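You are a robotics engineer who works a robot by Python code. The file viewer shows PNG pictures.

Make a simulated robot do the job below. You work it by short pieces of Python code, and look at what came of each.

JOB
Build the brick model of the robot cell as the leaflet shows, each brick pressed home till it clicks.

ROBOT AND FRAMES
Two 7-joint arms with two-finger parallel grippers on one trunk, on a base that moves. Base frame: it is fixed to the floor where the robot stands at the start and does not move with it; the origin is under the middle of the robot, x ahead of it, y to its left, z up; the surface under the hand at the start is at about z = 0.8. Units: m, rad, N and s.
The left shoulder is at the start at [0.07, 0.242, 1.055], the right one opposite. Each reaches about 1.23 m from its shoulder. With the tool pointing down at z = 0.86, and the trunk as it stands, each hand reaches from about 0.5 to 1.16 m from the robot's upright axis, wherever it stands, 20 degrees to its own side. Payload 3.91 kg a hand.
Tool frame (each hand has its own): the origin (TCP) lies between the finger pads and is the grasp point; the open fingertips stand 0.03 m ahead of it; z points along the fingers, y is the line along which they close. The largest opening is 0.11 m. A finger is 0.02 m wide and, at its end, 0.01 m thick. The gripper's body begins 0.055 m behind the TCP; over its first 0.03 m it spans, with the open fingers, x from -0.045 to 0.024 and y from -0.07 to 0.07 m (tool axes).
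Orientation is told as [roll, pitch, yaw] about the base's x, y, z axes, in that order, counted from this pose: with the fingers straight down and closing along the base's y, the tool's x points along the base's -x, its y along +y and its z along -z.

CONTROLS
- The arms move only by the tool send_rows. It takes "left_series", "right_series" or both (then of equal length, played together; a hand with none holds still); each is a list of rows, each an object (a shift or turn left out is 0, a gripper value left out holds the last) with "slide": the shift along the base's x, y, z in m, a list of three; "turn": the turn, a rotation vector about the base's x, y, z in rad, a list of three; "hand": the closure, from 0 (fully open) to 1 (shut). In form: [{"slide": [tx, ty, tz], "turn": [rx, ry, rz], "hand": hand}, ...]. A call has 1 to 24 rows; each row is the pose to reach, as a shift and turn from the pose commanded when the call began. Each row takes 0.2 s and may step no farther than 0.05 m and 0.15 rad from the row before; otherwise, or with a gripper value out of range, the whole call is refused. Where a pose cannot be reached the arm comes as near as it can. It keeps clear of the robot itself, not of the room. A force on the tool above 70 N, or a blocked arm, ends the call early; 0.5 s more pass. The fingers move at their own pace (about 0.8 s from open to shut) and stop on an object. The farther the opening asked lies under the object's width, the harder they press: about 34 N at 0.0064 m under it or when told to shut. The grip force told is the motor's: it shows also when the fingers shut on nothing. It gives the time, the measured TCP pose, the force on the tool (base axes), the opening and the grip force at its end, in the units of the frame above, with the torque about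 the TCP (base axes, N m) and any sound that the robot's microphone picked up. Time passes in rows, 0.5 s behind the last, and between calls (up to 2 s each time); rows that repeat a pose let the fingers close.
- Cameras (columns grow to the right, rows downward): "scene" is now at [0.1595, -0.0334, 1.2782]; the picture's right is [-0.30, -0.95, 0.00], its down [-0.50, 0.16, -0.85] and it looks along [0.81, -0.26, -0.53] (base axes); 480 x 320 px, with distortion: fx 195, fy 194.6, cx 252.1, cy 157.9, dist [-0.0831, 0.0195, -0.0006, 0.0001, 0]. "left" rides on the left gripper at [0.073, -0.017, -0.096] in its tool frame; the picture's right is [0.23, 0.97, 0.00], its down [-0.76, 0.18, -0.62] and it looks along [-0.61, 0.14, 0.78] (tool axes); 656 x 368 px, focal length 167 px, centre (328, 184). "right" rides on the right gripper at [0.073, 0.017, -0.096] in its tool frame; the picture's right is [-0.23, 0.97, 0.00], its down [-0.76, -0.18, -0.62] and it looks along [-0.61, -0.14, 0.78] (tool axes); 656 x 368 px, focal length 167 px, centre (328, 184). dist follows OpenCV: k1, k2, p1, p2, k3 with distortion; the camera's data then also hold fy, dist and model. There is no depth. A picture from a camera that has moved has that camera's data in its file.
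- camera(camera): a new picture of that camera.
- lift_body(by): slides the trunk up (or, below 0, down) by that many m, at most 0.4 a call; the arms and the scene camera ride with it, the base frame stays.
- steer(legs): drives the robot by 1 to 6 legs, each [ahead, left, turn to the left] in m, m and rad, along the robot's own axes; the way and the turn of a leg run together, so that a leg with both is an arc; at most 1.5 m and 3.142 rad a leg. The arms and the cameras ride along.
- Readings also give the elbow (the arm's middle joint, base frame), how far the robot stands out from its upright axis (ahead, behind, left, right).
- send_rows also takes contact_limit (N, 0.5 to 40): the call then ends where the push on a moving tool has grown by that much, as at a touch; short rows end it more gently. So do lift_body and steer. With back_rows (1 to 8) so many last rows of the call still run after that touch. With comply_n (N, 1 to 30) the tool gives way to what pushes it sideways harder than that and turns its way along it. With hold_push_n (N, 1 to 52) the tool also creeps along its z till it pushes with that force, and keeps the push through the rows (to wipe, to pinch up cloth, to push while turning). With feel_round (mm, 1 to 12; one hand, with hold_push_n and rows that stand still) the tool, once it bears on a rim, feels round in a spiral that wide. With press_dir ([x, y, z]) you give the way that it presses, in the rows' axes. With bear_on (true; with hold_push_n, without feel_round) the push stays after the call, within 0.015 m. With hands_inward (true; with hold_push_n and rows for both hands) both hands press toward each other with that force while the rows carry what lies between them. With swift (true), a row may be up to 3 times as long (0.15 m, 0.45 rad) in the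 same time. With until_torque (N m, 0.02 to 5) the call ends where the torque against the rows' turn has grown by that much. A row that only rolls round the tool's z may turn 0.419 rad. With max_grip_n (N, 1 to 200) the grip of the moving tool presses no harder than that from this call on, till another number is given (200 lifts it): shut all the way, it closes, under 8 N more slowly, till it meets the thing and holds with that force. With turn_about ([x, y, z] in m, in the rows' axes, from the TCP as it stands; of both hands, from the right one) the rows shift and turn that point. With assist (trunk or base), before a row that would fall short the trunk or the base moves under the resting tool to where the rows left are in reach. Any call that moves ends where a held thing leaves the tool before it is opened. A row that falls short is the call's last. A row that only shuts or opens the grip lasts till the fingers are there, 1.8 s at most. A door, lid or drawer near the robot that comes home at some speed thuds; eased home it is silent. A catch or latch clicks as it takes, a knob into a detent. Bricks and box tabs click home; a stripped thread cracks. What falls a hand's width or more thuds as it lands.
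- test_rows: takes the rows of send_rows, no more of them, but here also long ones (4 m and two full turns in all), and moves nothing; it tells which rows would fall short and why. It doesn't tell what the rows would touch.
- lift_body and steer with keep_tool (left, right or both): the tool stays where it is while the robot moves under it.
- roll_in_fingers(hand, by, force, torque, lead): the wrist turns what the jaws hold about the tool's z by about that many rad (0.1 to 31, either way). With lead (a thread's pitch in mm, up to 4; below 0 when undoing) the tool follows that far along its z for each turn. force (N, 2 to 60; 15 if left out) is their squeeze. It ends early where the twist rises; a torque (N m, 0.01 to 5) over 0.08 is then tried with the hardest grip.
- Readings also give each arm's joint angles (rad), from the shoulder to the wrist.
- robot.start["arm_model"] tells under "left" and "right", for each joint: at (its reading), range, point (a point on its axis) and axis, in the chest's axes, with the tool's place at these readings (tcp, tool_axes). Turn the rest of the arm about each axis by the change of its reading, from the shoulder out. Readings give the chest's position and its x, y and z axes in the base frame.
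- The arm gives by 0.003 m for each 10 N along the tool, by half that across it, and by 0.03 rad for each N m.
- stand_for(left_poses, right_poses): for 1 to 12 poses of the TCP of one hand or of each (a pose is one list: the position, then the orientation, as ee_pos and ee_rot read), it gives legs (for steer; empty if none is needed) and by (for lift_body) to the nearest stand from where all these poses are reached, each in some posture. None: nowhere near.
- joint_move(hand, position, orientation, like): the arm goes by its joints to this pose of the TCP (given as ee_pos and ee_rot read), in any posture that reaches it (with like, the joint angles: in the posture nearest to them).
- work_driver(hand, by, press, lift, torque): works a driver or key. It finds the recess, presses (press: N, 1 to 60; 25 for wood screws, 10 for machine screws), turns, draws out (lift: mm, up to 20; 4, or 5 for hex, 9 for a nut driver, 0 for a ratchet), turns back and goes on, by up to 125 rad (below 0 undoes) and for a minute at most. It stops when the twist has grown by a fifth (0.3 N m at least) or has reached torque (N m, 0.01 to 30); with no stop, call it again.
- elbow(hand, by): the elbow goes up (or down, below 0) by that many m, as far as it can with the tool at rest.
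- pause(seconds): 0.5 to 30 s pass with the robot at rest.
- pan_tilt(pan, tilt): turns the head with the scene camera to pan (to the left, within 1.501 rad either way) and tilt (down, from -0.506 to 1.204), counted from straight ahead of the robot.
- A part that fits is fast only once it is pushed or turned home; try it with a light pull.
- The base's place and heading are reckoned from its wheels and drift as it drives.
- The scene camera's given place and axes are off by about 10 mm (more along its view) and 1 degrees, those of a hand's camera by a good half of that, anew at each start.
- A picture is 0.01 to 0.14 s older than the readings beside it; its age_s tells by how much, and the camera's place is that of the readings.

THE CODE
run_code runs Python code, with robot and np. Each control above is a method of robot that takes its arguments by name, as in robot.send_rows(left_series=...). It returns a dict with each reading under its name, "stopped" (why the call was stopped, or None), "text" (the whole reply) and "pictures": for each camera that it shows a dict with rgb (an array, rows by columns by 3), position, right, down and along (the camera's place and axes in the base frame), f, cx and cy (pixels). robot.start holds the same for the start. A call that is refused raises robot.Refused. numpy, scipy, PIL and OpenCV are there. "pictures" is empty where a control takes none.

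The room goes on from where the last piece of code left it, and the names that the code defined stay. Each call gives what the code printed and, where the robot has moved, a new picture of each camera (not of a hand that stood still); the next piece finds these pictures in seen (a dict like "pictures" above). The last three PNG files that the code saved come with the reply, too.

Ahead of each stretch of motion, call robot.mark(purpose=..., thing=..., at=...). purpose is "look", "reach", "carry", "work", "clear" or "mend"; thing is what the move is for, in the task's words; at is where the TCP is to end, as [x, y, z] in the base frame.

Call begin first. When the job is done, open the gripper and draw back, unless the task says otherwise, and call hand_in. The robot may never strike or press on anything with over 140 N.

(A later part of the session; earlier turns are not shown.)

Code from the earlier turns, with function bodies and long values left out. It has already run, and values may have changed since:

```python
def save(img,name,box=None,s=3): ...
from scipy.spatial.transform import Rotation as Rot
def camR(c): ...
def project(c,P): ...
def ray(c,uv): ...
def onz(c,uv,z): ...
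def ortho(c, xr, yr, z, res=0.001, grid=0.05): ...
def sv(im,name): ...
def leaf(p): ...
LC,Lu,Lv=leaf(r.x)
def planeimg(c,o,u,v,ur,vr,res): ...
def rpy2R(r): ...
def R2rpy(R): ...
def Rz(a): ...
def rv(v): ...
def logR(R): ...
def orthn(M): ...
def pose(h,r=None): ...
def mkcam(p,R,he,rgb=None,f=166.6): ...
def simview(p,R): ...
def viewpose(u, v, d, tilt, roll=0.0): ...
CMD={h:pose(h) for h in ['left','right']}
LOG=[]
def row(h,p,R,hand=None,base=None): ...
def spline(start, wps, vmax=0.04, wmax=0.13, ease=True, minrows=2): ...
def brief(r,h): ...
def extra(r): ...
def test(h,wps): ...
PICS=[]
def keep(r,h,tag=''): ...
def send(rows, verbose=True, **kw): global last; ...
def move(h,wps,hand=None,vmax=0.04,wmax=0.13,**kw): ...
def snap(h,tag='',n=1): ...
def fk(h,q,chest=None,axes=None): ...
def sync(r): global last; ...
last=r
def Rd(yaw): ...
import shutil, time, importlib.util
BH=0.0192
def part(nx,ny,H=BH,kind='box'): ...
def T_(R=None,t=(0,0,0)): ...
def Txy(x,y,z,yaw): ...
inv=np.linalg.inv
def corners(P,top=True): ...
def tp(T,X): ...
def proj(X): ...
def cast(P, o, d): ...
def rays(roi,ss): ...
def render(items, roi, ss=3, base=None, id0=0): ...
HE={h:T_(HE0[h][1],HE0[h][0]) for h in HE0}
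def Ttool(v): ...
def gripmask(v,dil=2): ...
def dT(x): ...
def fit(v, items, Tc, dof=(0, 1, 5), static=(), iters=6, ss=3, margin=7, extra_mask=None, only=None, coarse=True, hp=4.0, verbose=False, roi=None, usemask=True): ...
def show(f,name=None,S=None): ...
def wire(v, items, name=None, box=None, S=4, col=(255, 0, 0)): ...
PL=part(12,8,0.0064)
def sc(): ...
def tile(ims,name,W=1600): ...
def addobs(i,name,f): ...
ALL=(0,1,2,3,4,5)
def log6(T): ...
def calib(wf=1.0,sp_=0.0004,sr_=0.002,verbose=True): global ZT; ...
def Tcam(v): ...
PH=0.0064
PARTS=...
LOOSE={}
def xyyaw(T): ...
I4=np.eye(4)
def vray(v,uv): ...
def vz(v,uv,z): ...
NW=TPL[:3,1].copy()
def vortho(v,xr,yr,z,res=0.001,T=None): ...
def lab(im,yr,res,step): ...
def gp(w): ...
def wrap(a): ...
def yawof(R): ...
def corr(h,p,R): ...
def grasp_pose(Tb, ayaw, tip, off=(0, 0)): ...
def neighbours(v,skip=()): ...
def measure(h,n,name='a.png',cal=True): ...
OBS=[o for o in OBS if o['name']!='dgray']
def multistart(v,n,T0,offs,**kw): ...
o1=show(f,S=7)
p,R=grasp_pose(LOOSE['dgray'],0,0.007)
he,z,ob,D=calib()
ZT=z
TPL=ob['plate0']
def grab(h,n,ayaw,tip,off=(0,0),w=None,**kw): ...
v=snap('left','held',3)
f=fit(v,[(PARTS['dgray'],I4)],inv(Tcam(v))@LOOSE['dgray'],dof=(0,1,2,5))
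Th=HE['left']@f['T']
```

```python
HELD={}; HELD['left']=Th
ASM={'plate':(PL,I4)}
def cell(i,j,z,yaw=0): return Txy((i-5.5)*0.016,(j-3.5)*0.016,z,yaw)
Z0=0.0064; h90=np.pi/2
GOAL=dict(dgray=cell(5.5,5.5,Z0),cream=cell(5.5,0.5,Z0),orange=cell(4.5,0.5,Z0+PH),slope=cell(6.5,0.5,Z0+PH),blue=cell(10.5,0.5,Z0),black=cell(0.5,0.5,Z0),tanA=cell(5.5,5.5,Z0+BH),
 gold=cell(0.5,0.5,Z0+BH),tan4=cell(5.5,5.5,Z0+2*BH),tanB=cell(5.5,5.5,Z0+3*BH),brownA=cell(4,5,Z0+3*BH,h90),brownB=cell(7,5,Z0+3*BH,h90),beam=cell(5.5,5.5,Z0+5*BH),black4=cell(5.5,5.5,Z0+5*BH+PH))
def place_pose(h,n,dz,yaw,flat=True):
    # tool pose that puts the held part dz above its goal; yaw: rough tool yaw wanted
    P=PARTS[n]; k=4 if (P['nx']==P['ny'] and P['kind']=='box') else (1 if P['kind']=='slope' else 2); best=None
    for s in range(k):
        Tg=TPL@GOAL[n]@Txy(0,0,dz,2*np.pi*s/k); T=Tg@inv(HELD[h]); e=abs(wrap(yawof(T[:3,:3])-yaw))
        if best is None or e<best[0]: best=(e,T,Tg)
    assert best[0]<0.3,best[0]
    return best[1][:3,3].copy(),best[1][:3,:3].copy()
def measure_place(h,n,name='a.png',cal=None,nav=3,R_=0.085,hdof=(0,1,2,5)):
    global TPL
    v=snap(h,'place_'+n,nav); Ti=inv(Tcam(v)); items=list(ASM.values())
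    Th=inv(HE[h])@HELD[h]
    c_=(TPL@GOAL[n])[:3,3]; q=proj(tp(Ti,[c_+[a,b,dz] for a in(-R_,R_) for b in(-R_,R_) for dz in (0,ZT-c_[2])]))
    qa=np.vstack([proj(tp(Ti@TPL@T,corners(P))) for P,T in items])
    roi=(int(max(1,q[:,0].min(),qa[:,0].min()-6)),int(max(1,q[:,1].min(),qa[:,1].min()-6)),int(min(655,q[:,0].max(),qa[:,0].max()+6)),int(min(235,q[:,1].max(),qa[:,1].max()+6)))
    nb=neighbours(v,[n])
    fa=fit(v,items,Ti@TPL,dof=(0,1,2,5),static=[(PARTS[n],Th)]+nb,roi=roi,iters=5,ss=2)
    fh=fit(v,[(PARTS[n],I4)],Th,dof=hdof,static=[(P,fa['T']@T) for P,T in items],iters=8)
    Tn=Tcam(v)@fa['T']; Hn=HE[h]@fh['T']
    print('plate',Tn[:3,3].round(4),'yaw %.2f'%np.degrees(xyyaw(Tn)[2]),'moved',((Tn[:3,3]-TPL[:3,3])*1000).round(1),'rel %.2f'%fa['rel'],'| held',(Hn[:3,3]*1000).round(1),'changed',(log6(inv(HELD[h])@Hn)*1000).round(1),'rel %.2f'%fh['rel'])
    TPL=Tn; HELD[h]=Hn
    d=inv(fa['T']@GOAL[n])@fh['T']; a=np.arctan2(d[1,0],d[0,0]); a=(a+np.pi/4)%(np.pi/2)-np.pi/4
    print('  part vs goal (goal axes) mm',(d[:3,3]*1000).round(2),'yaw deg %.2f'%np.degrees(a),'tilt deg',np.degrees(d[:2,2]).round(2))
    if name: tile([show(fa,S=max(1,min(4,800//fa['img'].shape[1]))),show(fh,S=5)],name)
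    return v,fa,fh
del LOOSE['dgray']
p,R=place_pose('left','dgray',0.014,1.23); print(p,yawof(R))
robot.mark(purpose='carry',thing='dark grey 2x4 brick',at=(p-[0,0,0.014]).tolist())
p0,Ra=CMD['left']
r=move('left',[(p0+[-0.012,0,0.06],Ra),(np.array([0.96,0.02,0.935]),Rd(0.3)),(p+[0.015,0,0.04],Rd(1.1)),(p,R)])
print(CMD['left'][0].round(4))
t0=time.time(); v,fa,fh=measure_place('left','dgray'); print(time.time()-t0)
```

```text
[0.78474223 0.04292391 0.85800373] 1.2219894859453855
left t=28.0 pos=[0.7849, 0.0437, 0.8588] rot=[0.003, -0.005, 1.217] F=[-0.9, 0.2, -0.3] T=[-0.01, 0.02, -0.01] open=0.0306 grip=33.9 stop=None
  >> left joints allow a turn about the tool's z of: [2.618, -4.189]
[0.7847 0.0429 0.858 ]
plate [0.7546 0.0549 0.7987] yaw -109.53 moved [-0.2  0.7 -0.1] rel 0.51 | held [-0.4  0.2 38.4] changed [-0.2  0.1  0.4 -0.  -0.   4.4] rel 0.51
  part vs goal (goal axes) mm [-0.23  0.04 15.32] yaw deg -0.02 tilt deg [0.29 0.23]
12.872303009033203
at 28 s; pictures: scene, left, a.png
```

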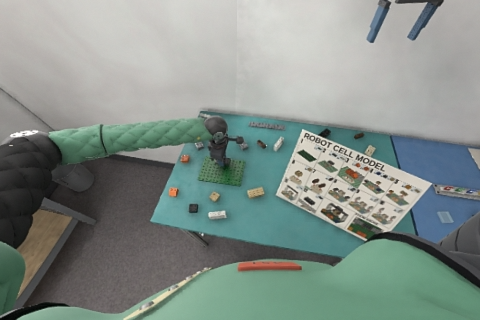

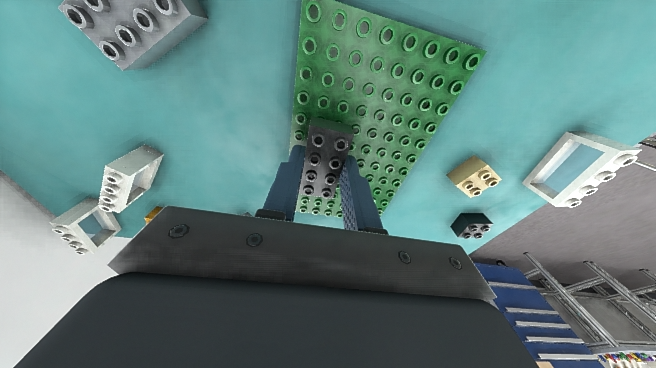

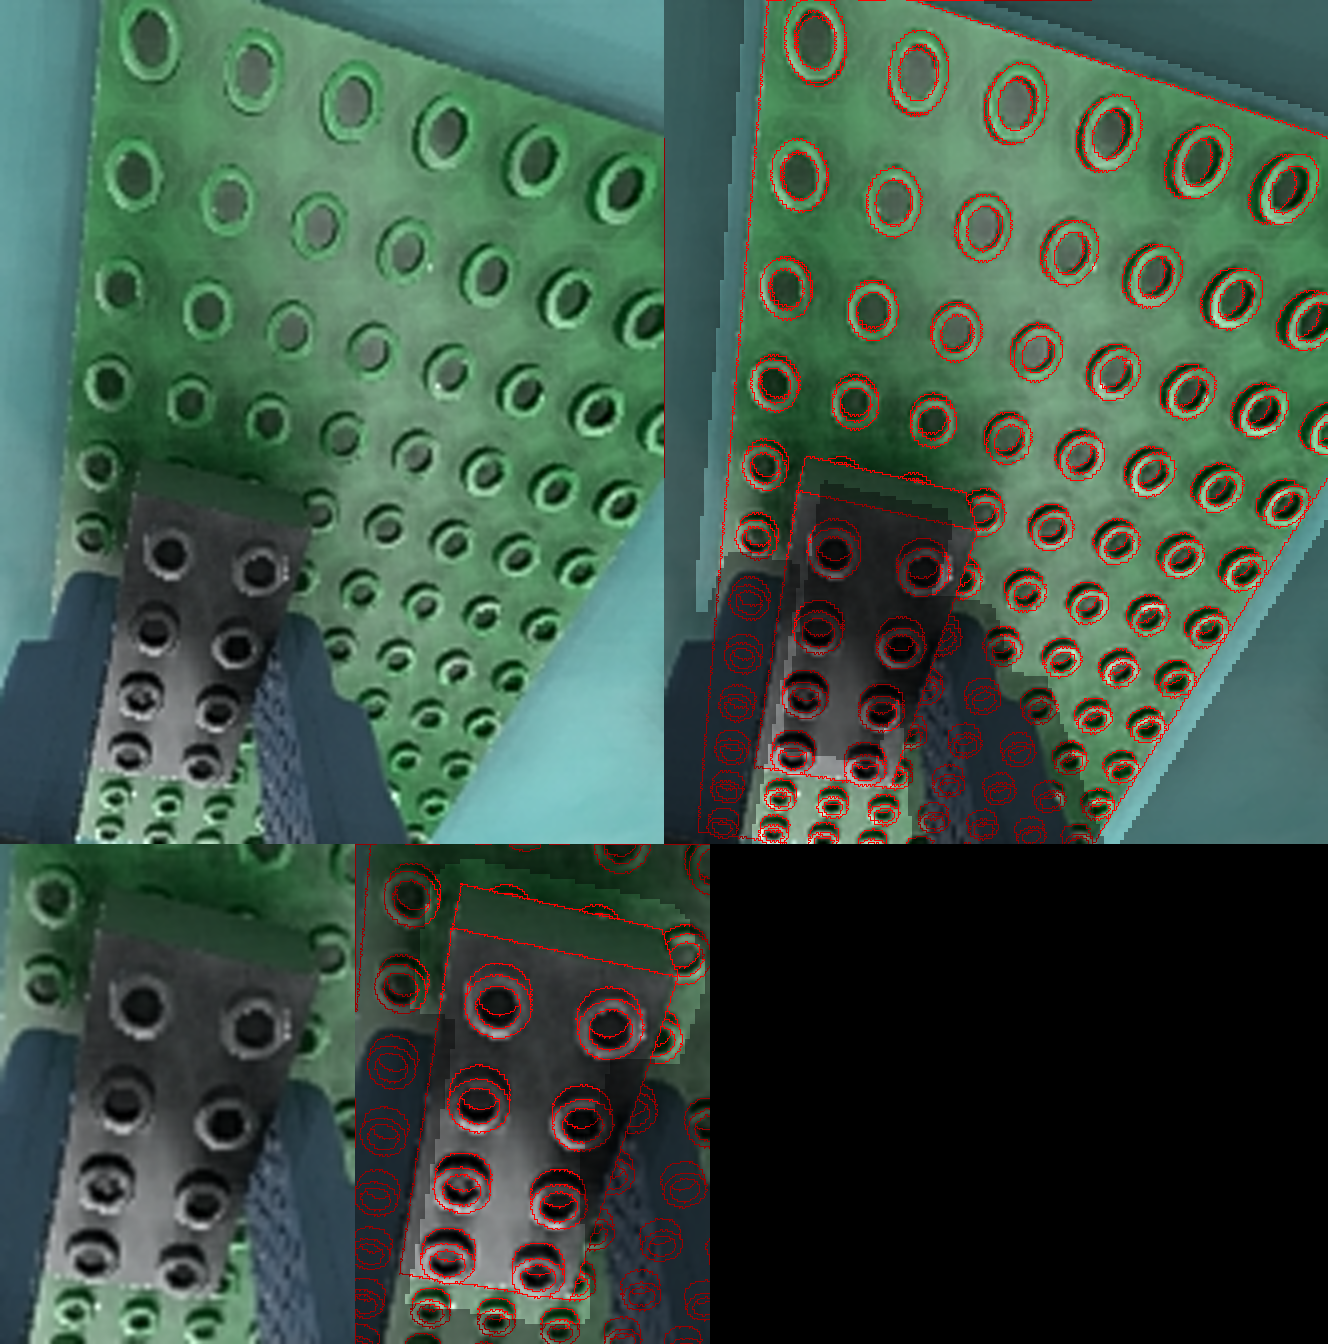

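```python
fa6=fit(v,list(ASM.values()),fa['T'],dof=ALL,static=[(PARTS['dgray'],fh['T'])],coarse=False,iters=6,ss=2); addobs(len(PICS)-1,'plate0',fa6)
print(Rot.from_matrix((Tcam(v)@fa6['T'])[:3,:3]).as_euler('xyz'),(Tcam(v)@fa6['T'])[:3,3])
def lower(h,n,dz=0.005,hand=None,**kw):
    p,R=place_pose(h,n,dz,yawof(CMD[h][1])); pc,Rc=corr(h,p,R); p0,Ra=CMD[h]
    rows=[(np.r_[pc[:2],p0[2]+0.5*(pc[2]-p0[2])],Rc,hand),(pc,Rc,hand)]
    return send({h:rows},**kw)
def press(h,F,n=6,**kw):
    global last
    r=robot.send_rows(**{h+'_series':[{} for i in range(n)]},hold_push_n=F,**kw); last=r; LOG.append(r['text']); CMD[h]=pose(h,r)
    print(brief(r,h)); print('  >>',extra(r)); return r
def seat_report(h,n):
    p,R=pose(h); d=inv(TPL@GOAL[n])@T_(R,p)@HELD[h]; print('  by readings, part vs goal mm',(d[:3,3]*1000).round(1))
robot.mark(purpose='work',thing='dark grey 2x4 brick',at=(p-[0,0,0.014]).tolist())
r=lower('left','dgray'); seat_report('left','dgray')
r=press('left',20); seat_report('left','dgray')
v,fa,fh=measure_place('left','dgray')
```

```text
[-9.02526142e-04 -2.54060821e-03 -1.91132844e+00] [0.75459657 0.05486469 0.79871939]
left t=28.6 pos=[0.7852, 0.0451, 0.8497] rot=[-0.004, 0.002, 1.227] F=[0.1, -0.1, 0.0] T=[-0.01, 0.0, -0.01] open=0.0306 grip=33.8 stop=None
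  >> left joints allow a turn about the tool's z of: [2.618, -4.189]
  by readings, part vs goal mm [-1.4  0.1  6.2]
left t=30.0 pos=[0.7847, 0.0436, 0.8461] rot=[-0.007, 0.001, 1.225] F=[-1.5, 1.2, 20.8] T=[0.04, 0.11, -0.04] open=0.0306 grip=33.3 stop=None
  >> left joints allow a turn about the tool's z of: [2.618, -4.189]
  by readings, part vs goal mm [0.2 0.3 2.6]
plate [0.7547 0.0546 0.7983] yaw -109.37 moved [ 0.2 -0.3 -0.4] rel 0.51 | held [-0.4  0.2 38.4] changed [-0.   0.   0.1 -0.  -0.  -2.5] rel 0.50
  part vs goal (goal axes) mm [ 0.01 -0.02  3.06] yaw deg 0.14 tilt deg [-0.06 -0.34]
at 30 s; pictures: scene, left, a.png
```

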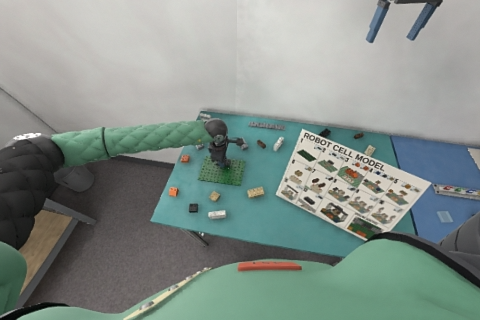

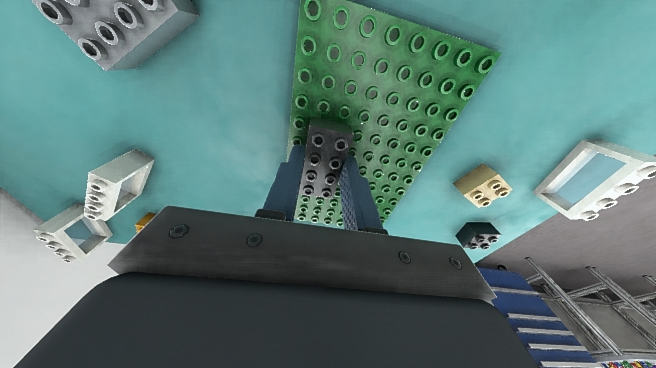

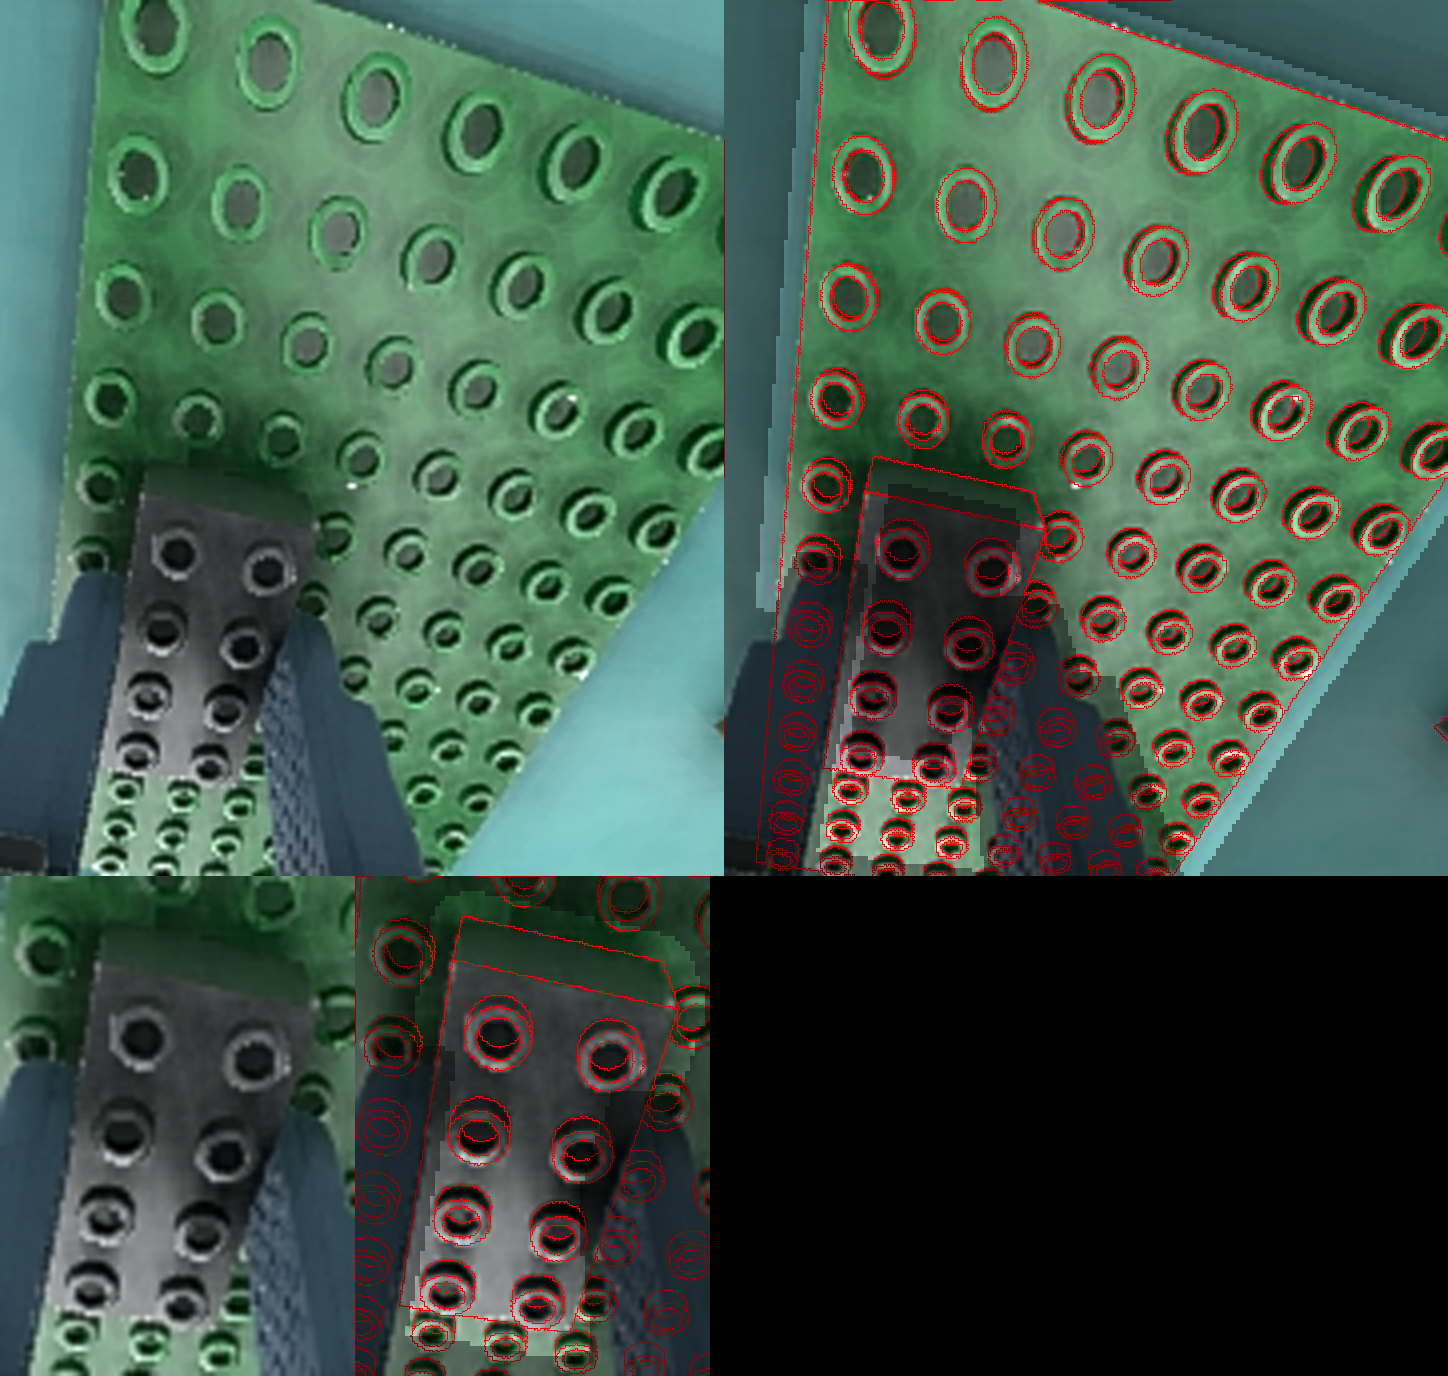

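```python
r=press('left',35); seat_report('left','dgray'); print(r['text'])
v,fa,fh=measure_place('left','dgray',name=None)
```

```text
left t=31.4 pos=[0.7854, 0.0448, 0.8446] rot=[-0.007, 0.0, 1.227] F=[-4.3, 4.5, 36.1] T=[0.17, 0.13, -0.01] open=0.0306 grip=33.8 stop=None
  >> left joints allow a turn about the tool's z of: [2.618, -4.189] | heard: click
  by readings, part vs goal mm [-1.4  0.2  1.6]
time: 31.4
left_ee_pos: [0.7854, 0.0448, 0.8446]
left_ee_rot: [-0.007, 0.0, 1.227]
left_force: [-4.3, 4.5, 36.1]
left_mean force: [-3.14, 3.77, 29.92]
left_torque: [0.17, 0.13, -0.01]
left_opening: 0.0306
left_grasp_force: 33.8
left_joint angles: [1.14, 0.524, -1.726, 1.822, -2.047, 1.316, -0.529]
left_elbow: [0.6562, 0.5119, 1.1786]
right_ee_pos: [0.7203, -0.431, 1.3754]
right_ee_rot: [0.002, 0.002, 0.003]
right_force: [-0.3, -1.0, -0.7]
right_mean force: [0.16, 0.14, -0.04]
right_torque: [0.03, 0.0, -0.01]
right_opening: 0.1099
right_grasp_force: 0.0
right_joint angles: [1.323, 1.351, -0.895, 2.135, -1.379, 1.962, -2.339]
right_elbow: [0.3681, -0.7343, 1.3732]
left joints allow a turn about the tool's z of: [2.618, -4.189]
trunk travel left (down, up): [-0.829, 0.111]
robot x, y, heading: [0.1473, 0.0289, -0.001]
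stands out: [0.697, 0.27, 0.559, 0.858]
chest position: [0.1557, 0.0265, 1.3847]
chest axes: [[1.0, 0.0038, -0.0051], [-0.0038, 1.0, 0.0025], [0.0052, -0.0025, 1.0]]
head pan, tilt: [-0.199, 0.998]
heard: click
plate [0.7554 0.0559 0.7996] yaw -109.29 moved [0.6 1.3 1.3] rel 0.49 | held [-0.5  0.2 38.3] changed [ 0.  -0.   0.1  0.  -0.  -2. ] rel 0.50
  part vs goal (goal axes) mm [0.05 0.1  0.31] yaw deg 0.06 tilt deg [-0.   -0.34]
at 31 s; pictures: scene
```

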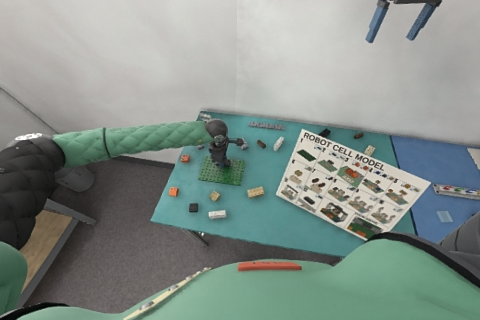

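```python
ASM['dgray']=(PARTS['dgray'],GOAL['dgray']); HELD['left']=None
TPL[2,3]=ZT
LF0=np.array([0.590,-0.158,0.803]); LW,LH=0.445,0.315
def leafdist(P):
    d=np.asarray(P)-LF0; a=np.clip(d@Lu,0,LW); b=np.clip(d@Lv,0,LH)
    return np.linalg.norm(d-a[...,None]*Lu-b[...,None]*Lv,axis=-1)
def armclear(h,S=None,E=None,W=None):
    if S is None:
        pts,_,_=fk(h,last[h+'_joint angles']); p,R=pose(h); S=pts[1]; E=np.array(last[h+'_elbow']); W=p-0.19*R[:,2]
    s=np.linspace(0,1,30)[:,None]
    return min((leafdist(S+(E-S)*s)-0.075).min(),(leafdist(E+(W-E)*s)-(0.07-0.02*s[:,0])).min())
def swivel(h):
    pts,_,_=fk(h,last[h+'_joint angles']); S,E,W=pts[1],pts[3],pts[5]; u=(W-S)/np.linalg.norm(W-S)
    o=np.cross([0,0,1.],u)*(1 if h=='left' else -1); o/=np.linalg.norm(o); up=np.cross(u,o); up*=np.sign(up[2]); return np.degrees(np.arctan2((E-S)@up,(E-S)@o))
def predict(h,p,sw):
    S=fk(h,last[h+'_joint angles'])[0][1]; W=np.asarray(p)+[0,0,0.19]; d=np.linalg.norm(W-S); u=(W-S)/d
    a=(d*d+0.542**2-0.5**2)/(2*d); r_=np.sqrt(0.542**2-a*a); o=np.cross([0,0,1.],u)*(1 if h=='left' else -1); o/=np.linalg.norm(o); up=np.cross(u,o); up*=np.sign(up[2])
    E=S+a*u+r_*(o*np.cos(np.radians(sw))+up*np.sin(np.radians(sw))); return E,armclear(h,S,E,W)
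def status(h): print('  ',h,'q',last[h+'_joint angles'],'elbow',last[h+'_elbow'],'swivel %.0f'%swivel(h),'leaflet clearance %.3f'%armclear(h))
status('left'); status('right')
for nm,p in [('cream',[0.7256,-0.665,0.833]),('blue',[0.7375,-0.515,0.836]),('tanB',[0.85,-0.363,0.836]),('black4',[0.863,-0.48,0.836]),('cream goal',[0.71,0.07,0.84]),('blue goal',[0.683,-0.005,0.843]),('brown goal',[0.77,0.02,0.9])]:
    print(nm,[round(predict('right',p,s)[1],3) for s in(-10,0,10,20,30,40)])
def rowsof(h,wps,hand,pre=(),vmax=0.04,wmax=0.13):
    pre=list(pre); st=pre[-1][:2] if pre else CMD[h]
    return pre+[(p,R,hand(s) if callable(hand) else hand) for p,R,s in spline(st,wps,vmax,wmax)]
def both(a,b,**kw):
    n=max(len(a),len(b)); a=a+[a[-1]]*(n-len(a)); b=b+[b[-1]]*(n-len(b))
    return send({'left':a,'right':b},**kw)
def release(h,w):
    p,R=CMD[h]; return [(p,R,gp(w))]
pl,Rl=grasp_pose(LOOSE['orange'],h90,0.007); pr,Rr=grasp_pose(LOOSE['cream'],0,0.0045)
robot.mark(purpose='clear',thing='dark grey 2x4 brick',at=(CMD['left'][0]+[0,0,0.04]).tolist())
r=send({'left':release('left',0.046)})
```

```text
left q [1.14, 0.524, -1.726, 1.822, -2.047, 1.316, -0.529] elbow [0.6562, 0.5119, 1.1786] swivel -3 leaflet clearance 0.251
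   right q [1.323, 1.351, -0.895, 2.135, -1.379, 1.962, -2.339] elbow [0.3681, -0.7343, 1.3732] swivel -17 leaflet clearance 0.242
cream [np.float64(0.022), np.float64(0.048), np.float64(0.076), np.float64(0.103), np.float64(0.128), np.float64(0.15)]
blue [np.float64(-0.025), np.float64(0.017), np.float64(0.056), np.float64(0.084), np.float64(0.101), np.float64(0.11)]
tanB [np.float64(0.001), np.float64(0.057), np.float64(0.085), np.float64(0.099), np.float64(0.105), np.float64(0.108)]
black4 [np.float64(0.007), np.float64(0.059), np.float64(0.104), np.float64(0.135), np.float64(0.154), np.float64(0.166)]
cream goal [np.float64(-0.027), np.float64(0.008), np.float64(0.046), np.float64(0.088), np.float64(0.13), np.float64(0.167)]
blue goal [np.float64(-0.033), np.float64(-0.002), np.float64(0.023), np.float64(0.052), np.float64(0.083), np.float64(0.114)]
brown goal [np.float64(0.0), np.float64(0.034), np.float64(0.07), np.float64(0.106), np.float64(0.138), np.float64(0.167)]
left t=33.5 pos=[0.7865, 0.0444, 0.8436] rot=[-0.007, 0.0, 1.227] F=[-0.2, 0.2, -0.2] T=[-0.01, 0.01, 0.02] open=0.0464 grip=0.1 stop=None
  >> left joints allow a turn about the tool's z of: [2.618, -4.189]
at 34 s; pictures: scene, left
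```

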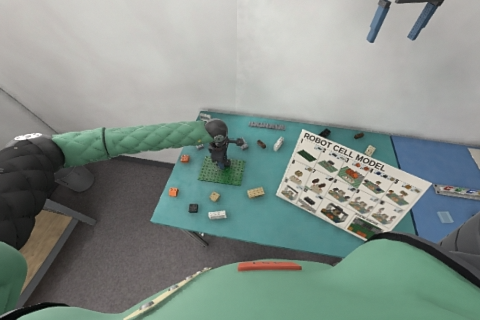

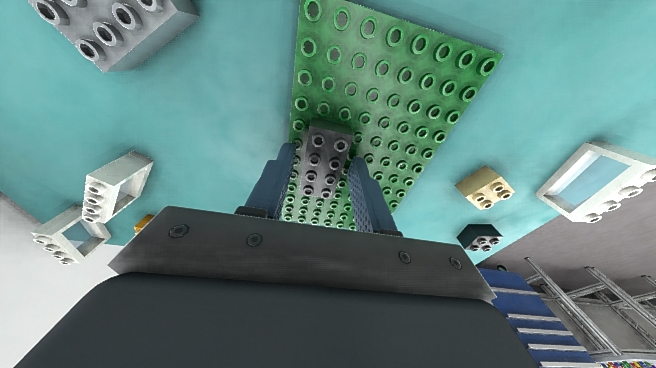

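```python
robot.mark(purpose='reach',thing='cream 2x4 plate',at=pr.tolist())
r=robot.elbow(hand='right',by=0.32); last=r; CMD['right']=pose('right'); print(brief(r,'right'),extra(r)); status('right')
pl0,Rl0=CMD['left']
a=rowsof('left',[(pl0+[0,0,0.035],Rl0),(np.array([0.825,0.16,0.90]),Rl),(pl+[0,0,0.035],Rl)],gp(0.05))
b=rowsof('right',[(np.array([0.728,-0.62,1.15]),Rd(-0.7)),(pr+[0,0,0.20],Rr)],gp(0.05))
print(test('right',[(pr+[0,0,0.20],Rr),(pr,Rr)]))
r=both(a,b); status('left'); status('right')
```

```text
right t=38.0 pos=[0.7208, -0.4309, 1.3757] rot=[0.002, 0.002, 0.003] F=[0.0, -0.1, 0.2] T=[-0.01, -0.02, 0.01] open=0.1099 grip=0.1 stop=None right hand out of reach, approached as far as the arm can: row 1
   right q [2.793, 1.288, -2.543, 2.14, -1.227, 1.616, -2.435] elbow [0.306, -0.7267, 1.535] swivel 6 leaflet clearance 0.363
every row is in reach
left t=41.4 pos=[0.844, 0.2178, 0.8561] rot=[0.003, -0.001, 1.338] F=[-0.4, 0.8, -0.2] T=[0.01, 0.03, -0.01] open=0.0504 grip=0.0 stop=None
right t=41.4 pos=[0.7239, -0.6651, 1.0354] rot=[-0.001, 0.002, -0.92] F=[0.7, 0.4, -0.2] T=[0.01, -0.02, -0.01] open=0.0505 grip=0.1 stop=None
  >> left joints allow a turn about the tool's z of: [2.269, -3.84] | right joints allow a turn about the tool's z of: [4.887, -1.047]
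   left q [1.162, 0.775, -1.684, 1.801, -1.967, 1.258, -0.702] elbow [0.5942, 0.6253, 1.2162] swivel 2 leaflet clearance 0.432
   right q [2.135, 1.606, -2.409, 1.85, -1.67, 1.307, -1.951] elbow [0.2434, -0.7571, 1.3605] swivel 9 leaflet clearance 0.193
at 41 s; pictures: scene, right, left
```

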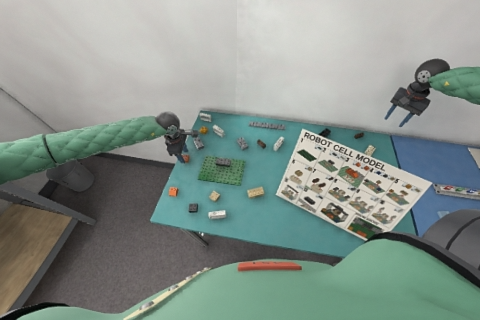

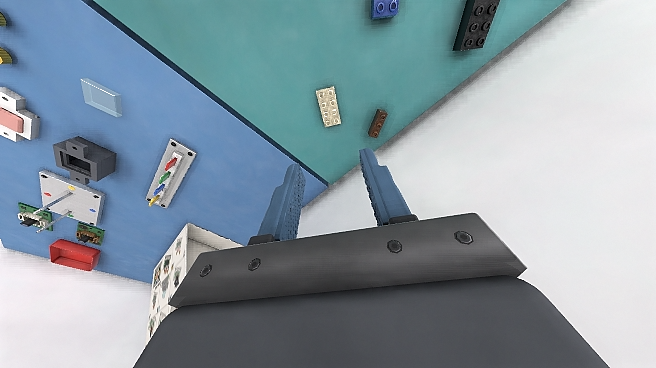

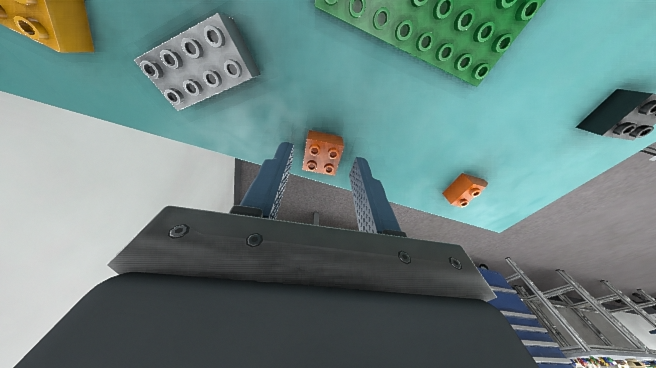

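```python
print(LOG[-2]); print(); print(LOG[-1])
print(CMD['left'][0],CMD['right'][0], a[0][0],a[-1][0],len(a),len(b))
v,f,f6=measure('left','orange')
fa=fit(v,list(ASM.values()),inv(Tcam(v))@TPL,dof=(0,1,2,5),ss=2,roi=(300,1,560,95)); print((Tcam(v)@fa['T'])[:3,3],np.degrees(xyyaw(Tcam(v)@fa['T'])[2]),fa['rel'],TPL[:3,3])
```

```text
time: 33.5
left_ee_pos: [0.7865, 0.0444, 0.8436]
left_ee_rot: [-0.007, 0.0, 1.227]
left_force: [-0.2, 0.2, -0.2]
left_mean force: [0.13, -0.01, -0.29]
left_torque: [-0.01, 0.01, 0.02]
left_opening: 0.0464
left_grasp_force: 0.1
left_joint angles: [1.141, 0.525, -1.724, 1.829, -2.051, 1.318, -0.524]
left_elbow: [0.6556, 0.5152, 1.1759]
right_ee_pos: [0.721, -0.4311, 1.3755]
right_ee_rot: [0.002, 0.002, 0.003]
right_force: [-0.6, 0.5, -0.5]
right_mean force: [0.03, -0.1, 0.03]
right_torque: [0.0, 0.0, -0.03]
right_opening: 0.1099
right_grasp_force: 0.2
right_joint angles: [1.326, 1.354, -0.894, 2.14, -1.375, 1.963, -2.335]
right_elbow: [0.3685, -0.7346, 1.3733]
left joints allow a turn about the tool's z of: [2.618, -4.189]
trunk travel left (down, up): [-0.83, 0.11]
robot x, y, heading: [0.1473, 0.0289, -0.001]
stands out: [0.698, 0.27, 0.56, 0.859]
chest position: [0.1604, 0.0256, 1.3839]
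chest axes: [[1.0, 0.0037, -0.0082], [-0.0037, 1.0, 0.003], [0.0082, -0.0029, 1.0]]
head pan, tilt: [-0.199, 0.998]

time: 41.4
left_ee_pos: [0.844, 0.2178, 0.8561]
left_ee_rot: [0.003, -0.001, 1.338]
left_force: [-0.4, 0.8, -0.2]
left_torque: [0.01, 0.03, -0.01]
left_opening: 0.0504
left_grasp_force: 0.0
left_joint angles: [1.162, 0.775, -1.684, 1.801, -1.967, 1.258, -0.702]
left_elbow: [0.5942, 0.6253, 1.2162]
right_ee_pos: [0.7239, -0.6651, 1.0354]
right_ee_rot: [-0.001, 0.002, -0.92]
right_force: [0.7, 0.4, -0.2]
right_torque: [0.01, -0.02, -0.01]
right_opening: 0.0505
right_grasp_force: 0.1
right_joint angles: [2.135, 1.606, -2.409, 1.85, -1.67, 1.307, -1.951]
right_elbow: [0.2434, -0.7571, 1.3605]
left joints allow a turn about the tool's z of: [2.269, -3.84]
right joints allow a turn about the tool's z of: [4.887, -1.047]
trunk travel left (down, up): [-0.83, 0.11]
robot x, y, heading: [0.1473, 0.0289, -0.001]
stands out: [0.757, 0.27, 0.677, 0.862]
chest position: [0.1594, 0.0259, 1.3832]
chest axes: [[1.0, 0.0037, -0.0074], [-0.0037, 1.0, 0.0027], [0.0074, -0.0026, 1.0]]
head pan, tilt: [-0.199, 0.998]
[0.84540167 0.21784358 0.87091427] [ 0.72559604 -0.66494263  1.03341427] [0.7854     0.0448     0.86569783] [0.84540167 0.21784358 0.87091427] 7 12
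orange at [0.8449 0.2205 0.7989] yaw -12.7 moved [-0.5  2.7] 0.4 rel 0.41 | free z [0.8449 0.2201 0.7997] -12.6 rel 0.40
[0.75588162 0.05504141 0.8005268 ] -109.20083571407422 0.4243345234351701 [0.75537345 0.05585118 0.79877682]
at 41 s; pictures: a.png
```

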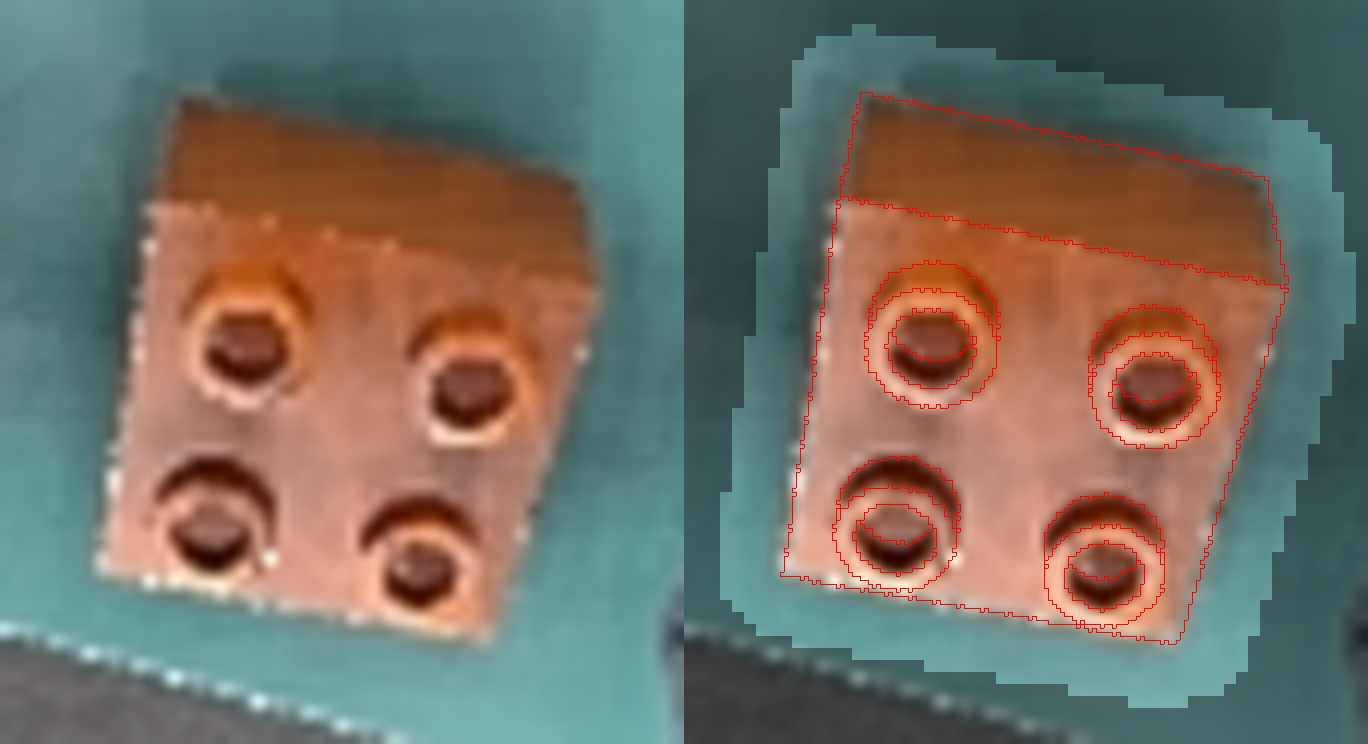

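```python
CMD['left']=pose('left')
def grabrows(h,n,ayaw,tip,off=(0,0),w=None,nclose=1):
    p,R=grasp_pose(LOOSE[n],ayaw,tip,off); pc,Rc=corr(h,p,R); p0,Ra=CMD[h]
    mid_=(np.r_[pc[:2],p0[2]-0.35*(p0[2]-pc[2])],Rc)
    s=spline(CMD[h],[mid_,(pc,Rc)],0.016,0.08)
    return [(a,b,w) for a,b,_ in s]+[(pc,Rc,w)]+[(pc,Rc,1.0)]*nclose
a=grabrows('left','orange',h90,0.008,nclose=4)
b=rowsof('right',[corr('right',pr+[0,0,0.022],Rr)],gp(0.046),vmax=0.03)
robot.mark(purpose='reach',thing='cream 2x4 plate and orange 2x2 brick',at=pr.tolist())
r=both(a,b); status('right')
def inhand(h,n,name=None):
    v=snap(h,'held_'+n,2); f=fit(v,[(PARTS[n],I4)],inv(Tcam(v))@LOOSE[n],dof=(0,1,2,5),static=neighbours(v,[n]))
    HELD[h]=HE[h]@f['T']; T=HELD[h]; a=np.arctan2(T[1,0],T[0,0]); a=(a+np.pi/4)%(np.pi/2)-np.pi/4
    print(n,'in hand mm',(T[:3,3]*1000).round(1),'yaw deg %.2f'%np.degrees(a),'rel %.2f'%f['rel'])
    if name: show(f,name)
    del LOOSE[n]; return f
inhand('left','orange')
v,f,f6=measure('right','cream')
```

```text
left t=43.5 pos=[0.8454, 0.2213, 0.8344] rot=[-0.001, 0.005, 1.35] F=[-0.1, 1.1, 1.5] T=[-0.03, 0.0, 0.03] open=0.0304 grip=34.0 stop=None
right t=43.5 pos=[0.7256, -0.664, 0.856] rot=[-0.001, 0.002, -0.92] F=[0.1, 0.2, 0.0] T=[-0.03, 0.03, -0.01] open=0.0462 grip=0.0 stop=None
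  >> left joints allow a turn about the tool's z of: [2.269, -4.363] | right joints allow a turn about the tool's z of: [4.887, -1.047]
   right q [1.51, 1.428, -2.161, 1.688, -1.674, 0.923, -1.918] elbow [0.328, -0.7433, 1.3562] swivel 27 leaflet clearance 0.134
orange in hand mm [ 0.9  0.2 36.8] yaw deg 0.15 rel 0.52
cream at [ 0.725  -0.6674  0.7989] yaw -52.5 moved [-0.6 -2.4] 0.4 rel 0.47 | free z [ 0.7251 -0.6679  0.798 ] -52.5 rel 0.45
at 44 s; pictures: scene, right, left, a.png
```

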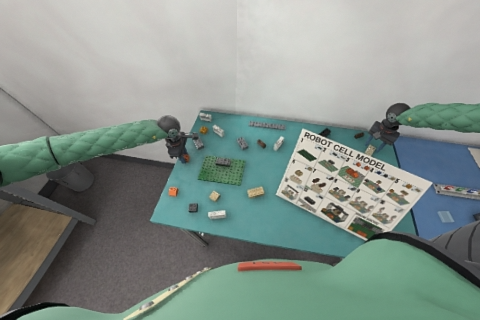

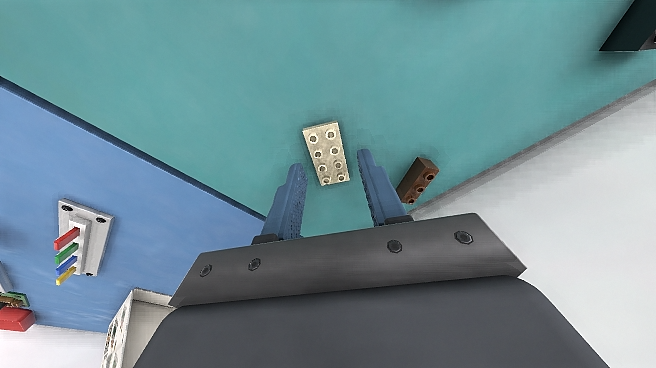

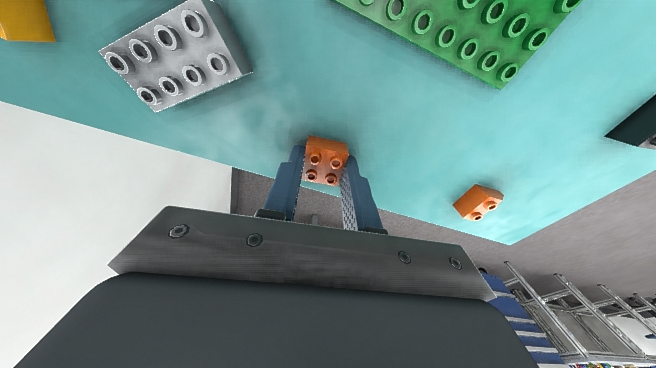

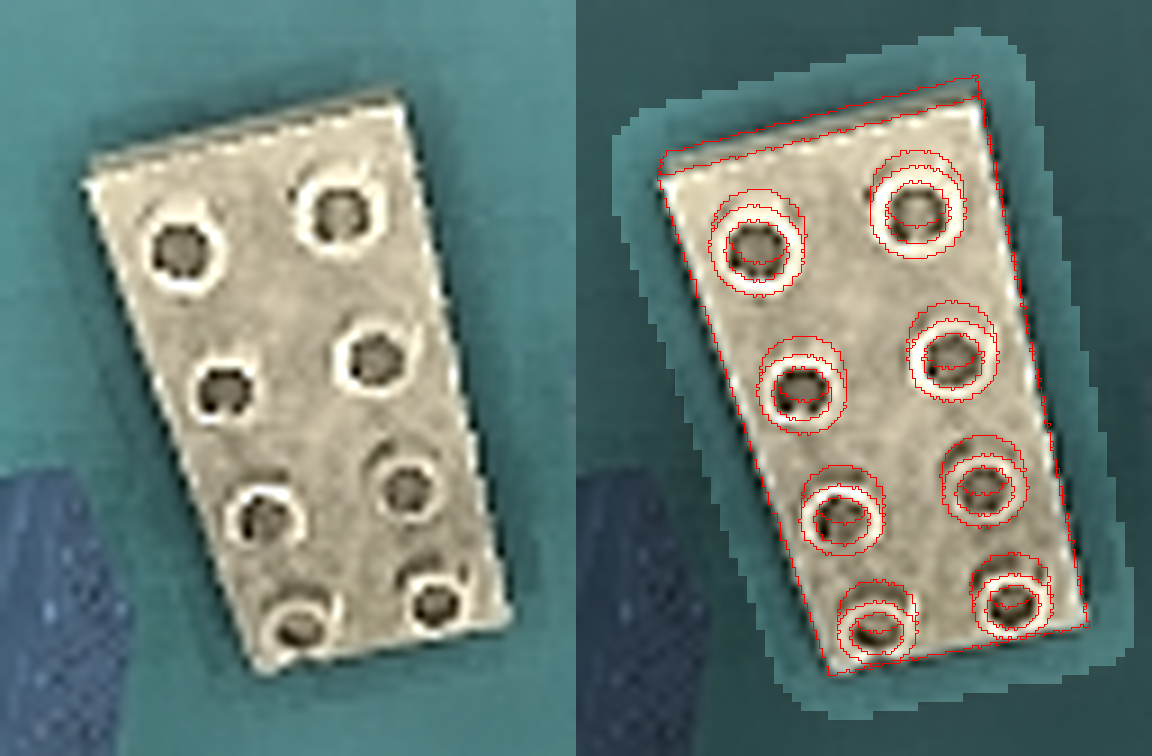

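```python
LOOSE['cream']=Txy(0.7251,-0.6677,0.7984,np.radians(-52.5))
b=grabrows('right','cream',0,0.0040,nclose=0)
r=send({'right':b})
v=snap('right','c',3); f=fit(v,[(PARTS['cream'],I4)],inv(Tcam(v))@LOOSE['cream'],dof=(0,1,2,5)); T=HE['right']@f['T']; print((T[:3,3]*1000).round(2),T[:3,0],f['rel'],(Tcam(v)@f['T'])[:3,3]); show(f,'a.png')
addobs(len(PICS)-1,'cream',f)
```

```text
right t=44.4 pos=[0.7243, -0.6677, 0.8303] rot=[0.003, -0.001, -0.92] F=[0.2, -0.3, -0.6] T=[0.01, -0.04, -0.03] open=0.0462 grip=0.1 stop=None
  >> right joints allow a turn about the tool's z of: [4.887, -1.047]
[-0.82 -0.1  34.06] [-0.99999892  0.0010725   0.00100322] 0.46874409172933906 [ 0.7248251  -0.66837937  0.79623575]
at 44 s; pictures: scene, right, a.png
```

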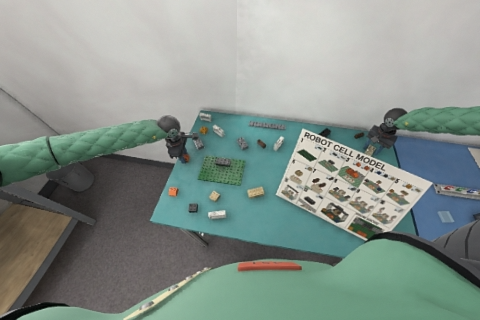

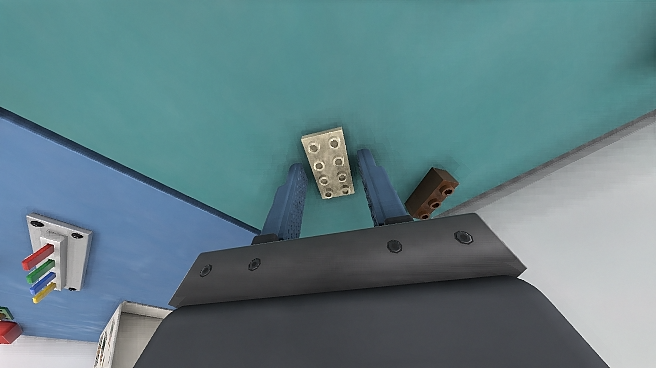

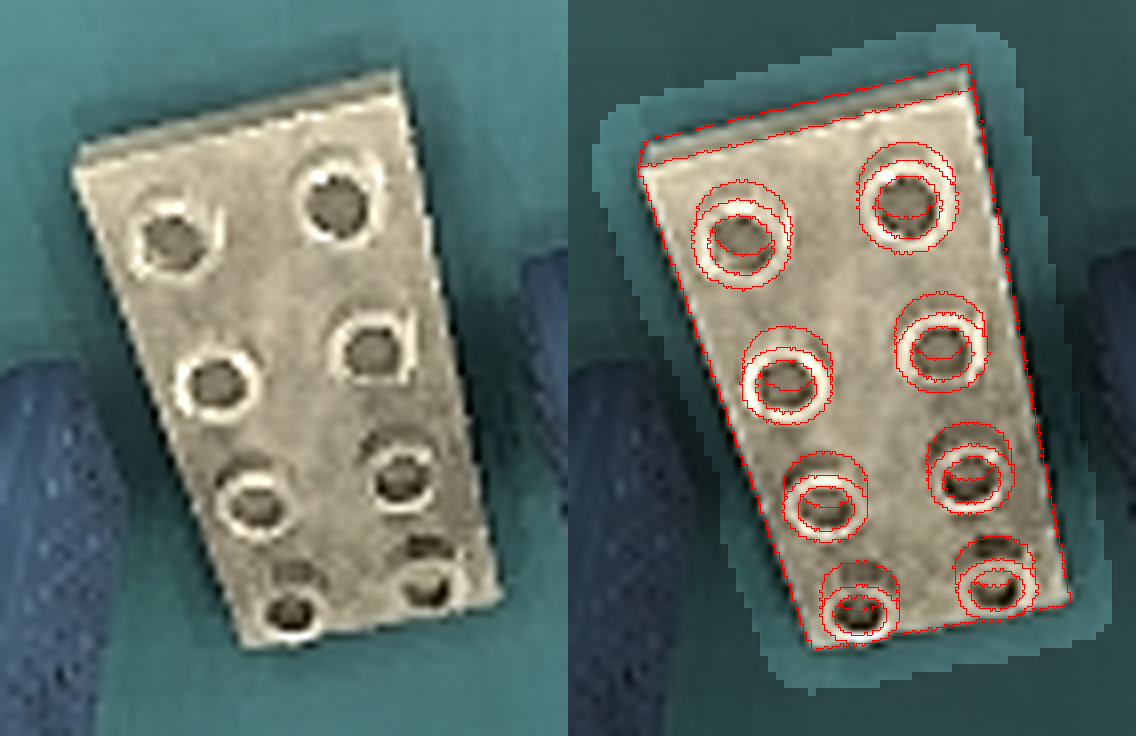

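```python
LOOSE['cream']=Tcam(v)@f['T']
r=send({'right':[(*CMD['right'],1.0)]})
inhand('right','cream','a.png')
assert 0.028<r['right_opening']<0.033
p,R=place_pose('right','cream',0.013,-1.91); print(p,yawof(R))
robot.mark(purpose='carry',thing='cream 2x4 plate',at=(p-[0,0,0.013]).tolist())
p0,Ra=CMD['right']
r=move('right',[(p0+[0.005,0.01,0.06],Ra),(np.array([0.80,-0.50,0.96]),Rd(-1.2)),(np.array([0.865,-0.29,0.975]),Rd(-1.55)),(np.array([0.79,-0.05,0.96]),Rd(-1.85))])
status('right')
```

```text
right t=45.4 pos=[0.7257, -0.6674, 0.8323] rot=[-0.004, -0.004, -0.92] F=[-0.2, 0.0, -0.4] T=[-0.01, 0.0, -0.01] open=0.0308 grip=34.2 stop=None
  >> right joints allow a turn about the tool's z of: [4.887, -1.047]
cream in hand mm [-0.7 -0.1 34.7] yaw deg -0.06 rel 0.55
[0.71060096 0.07240079 0.85291563] -1.9084770257796793
right t=50.6 pos=[0.787, -0.0496, 0.9613] rot=[-0.006, -0.004, -1.844] F=[0.3, 0.0, -0.1] T=[0.04, 0.0, -0.03] open=0.0308 grip=34.0 stop=None
  >> right joints allow a turn about the tool's z of: [2.967, -3.142]
   right q [1.508, 0.637, -1.951, 2.007, -1.808, 1.22, 0.131] elbow [0.6749, -0.5063, 1.3376] swivel 12 leaflet clearance 0.101
at 51 s; pictures: scene, right, a.png
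```

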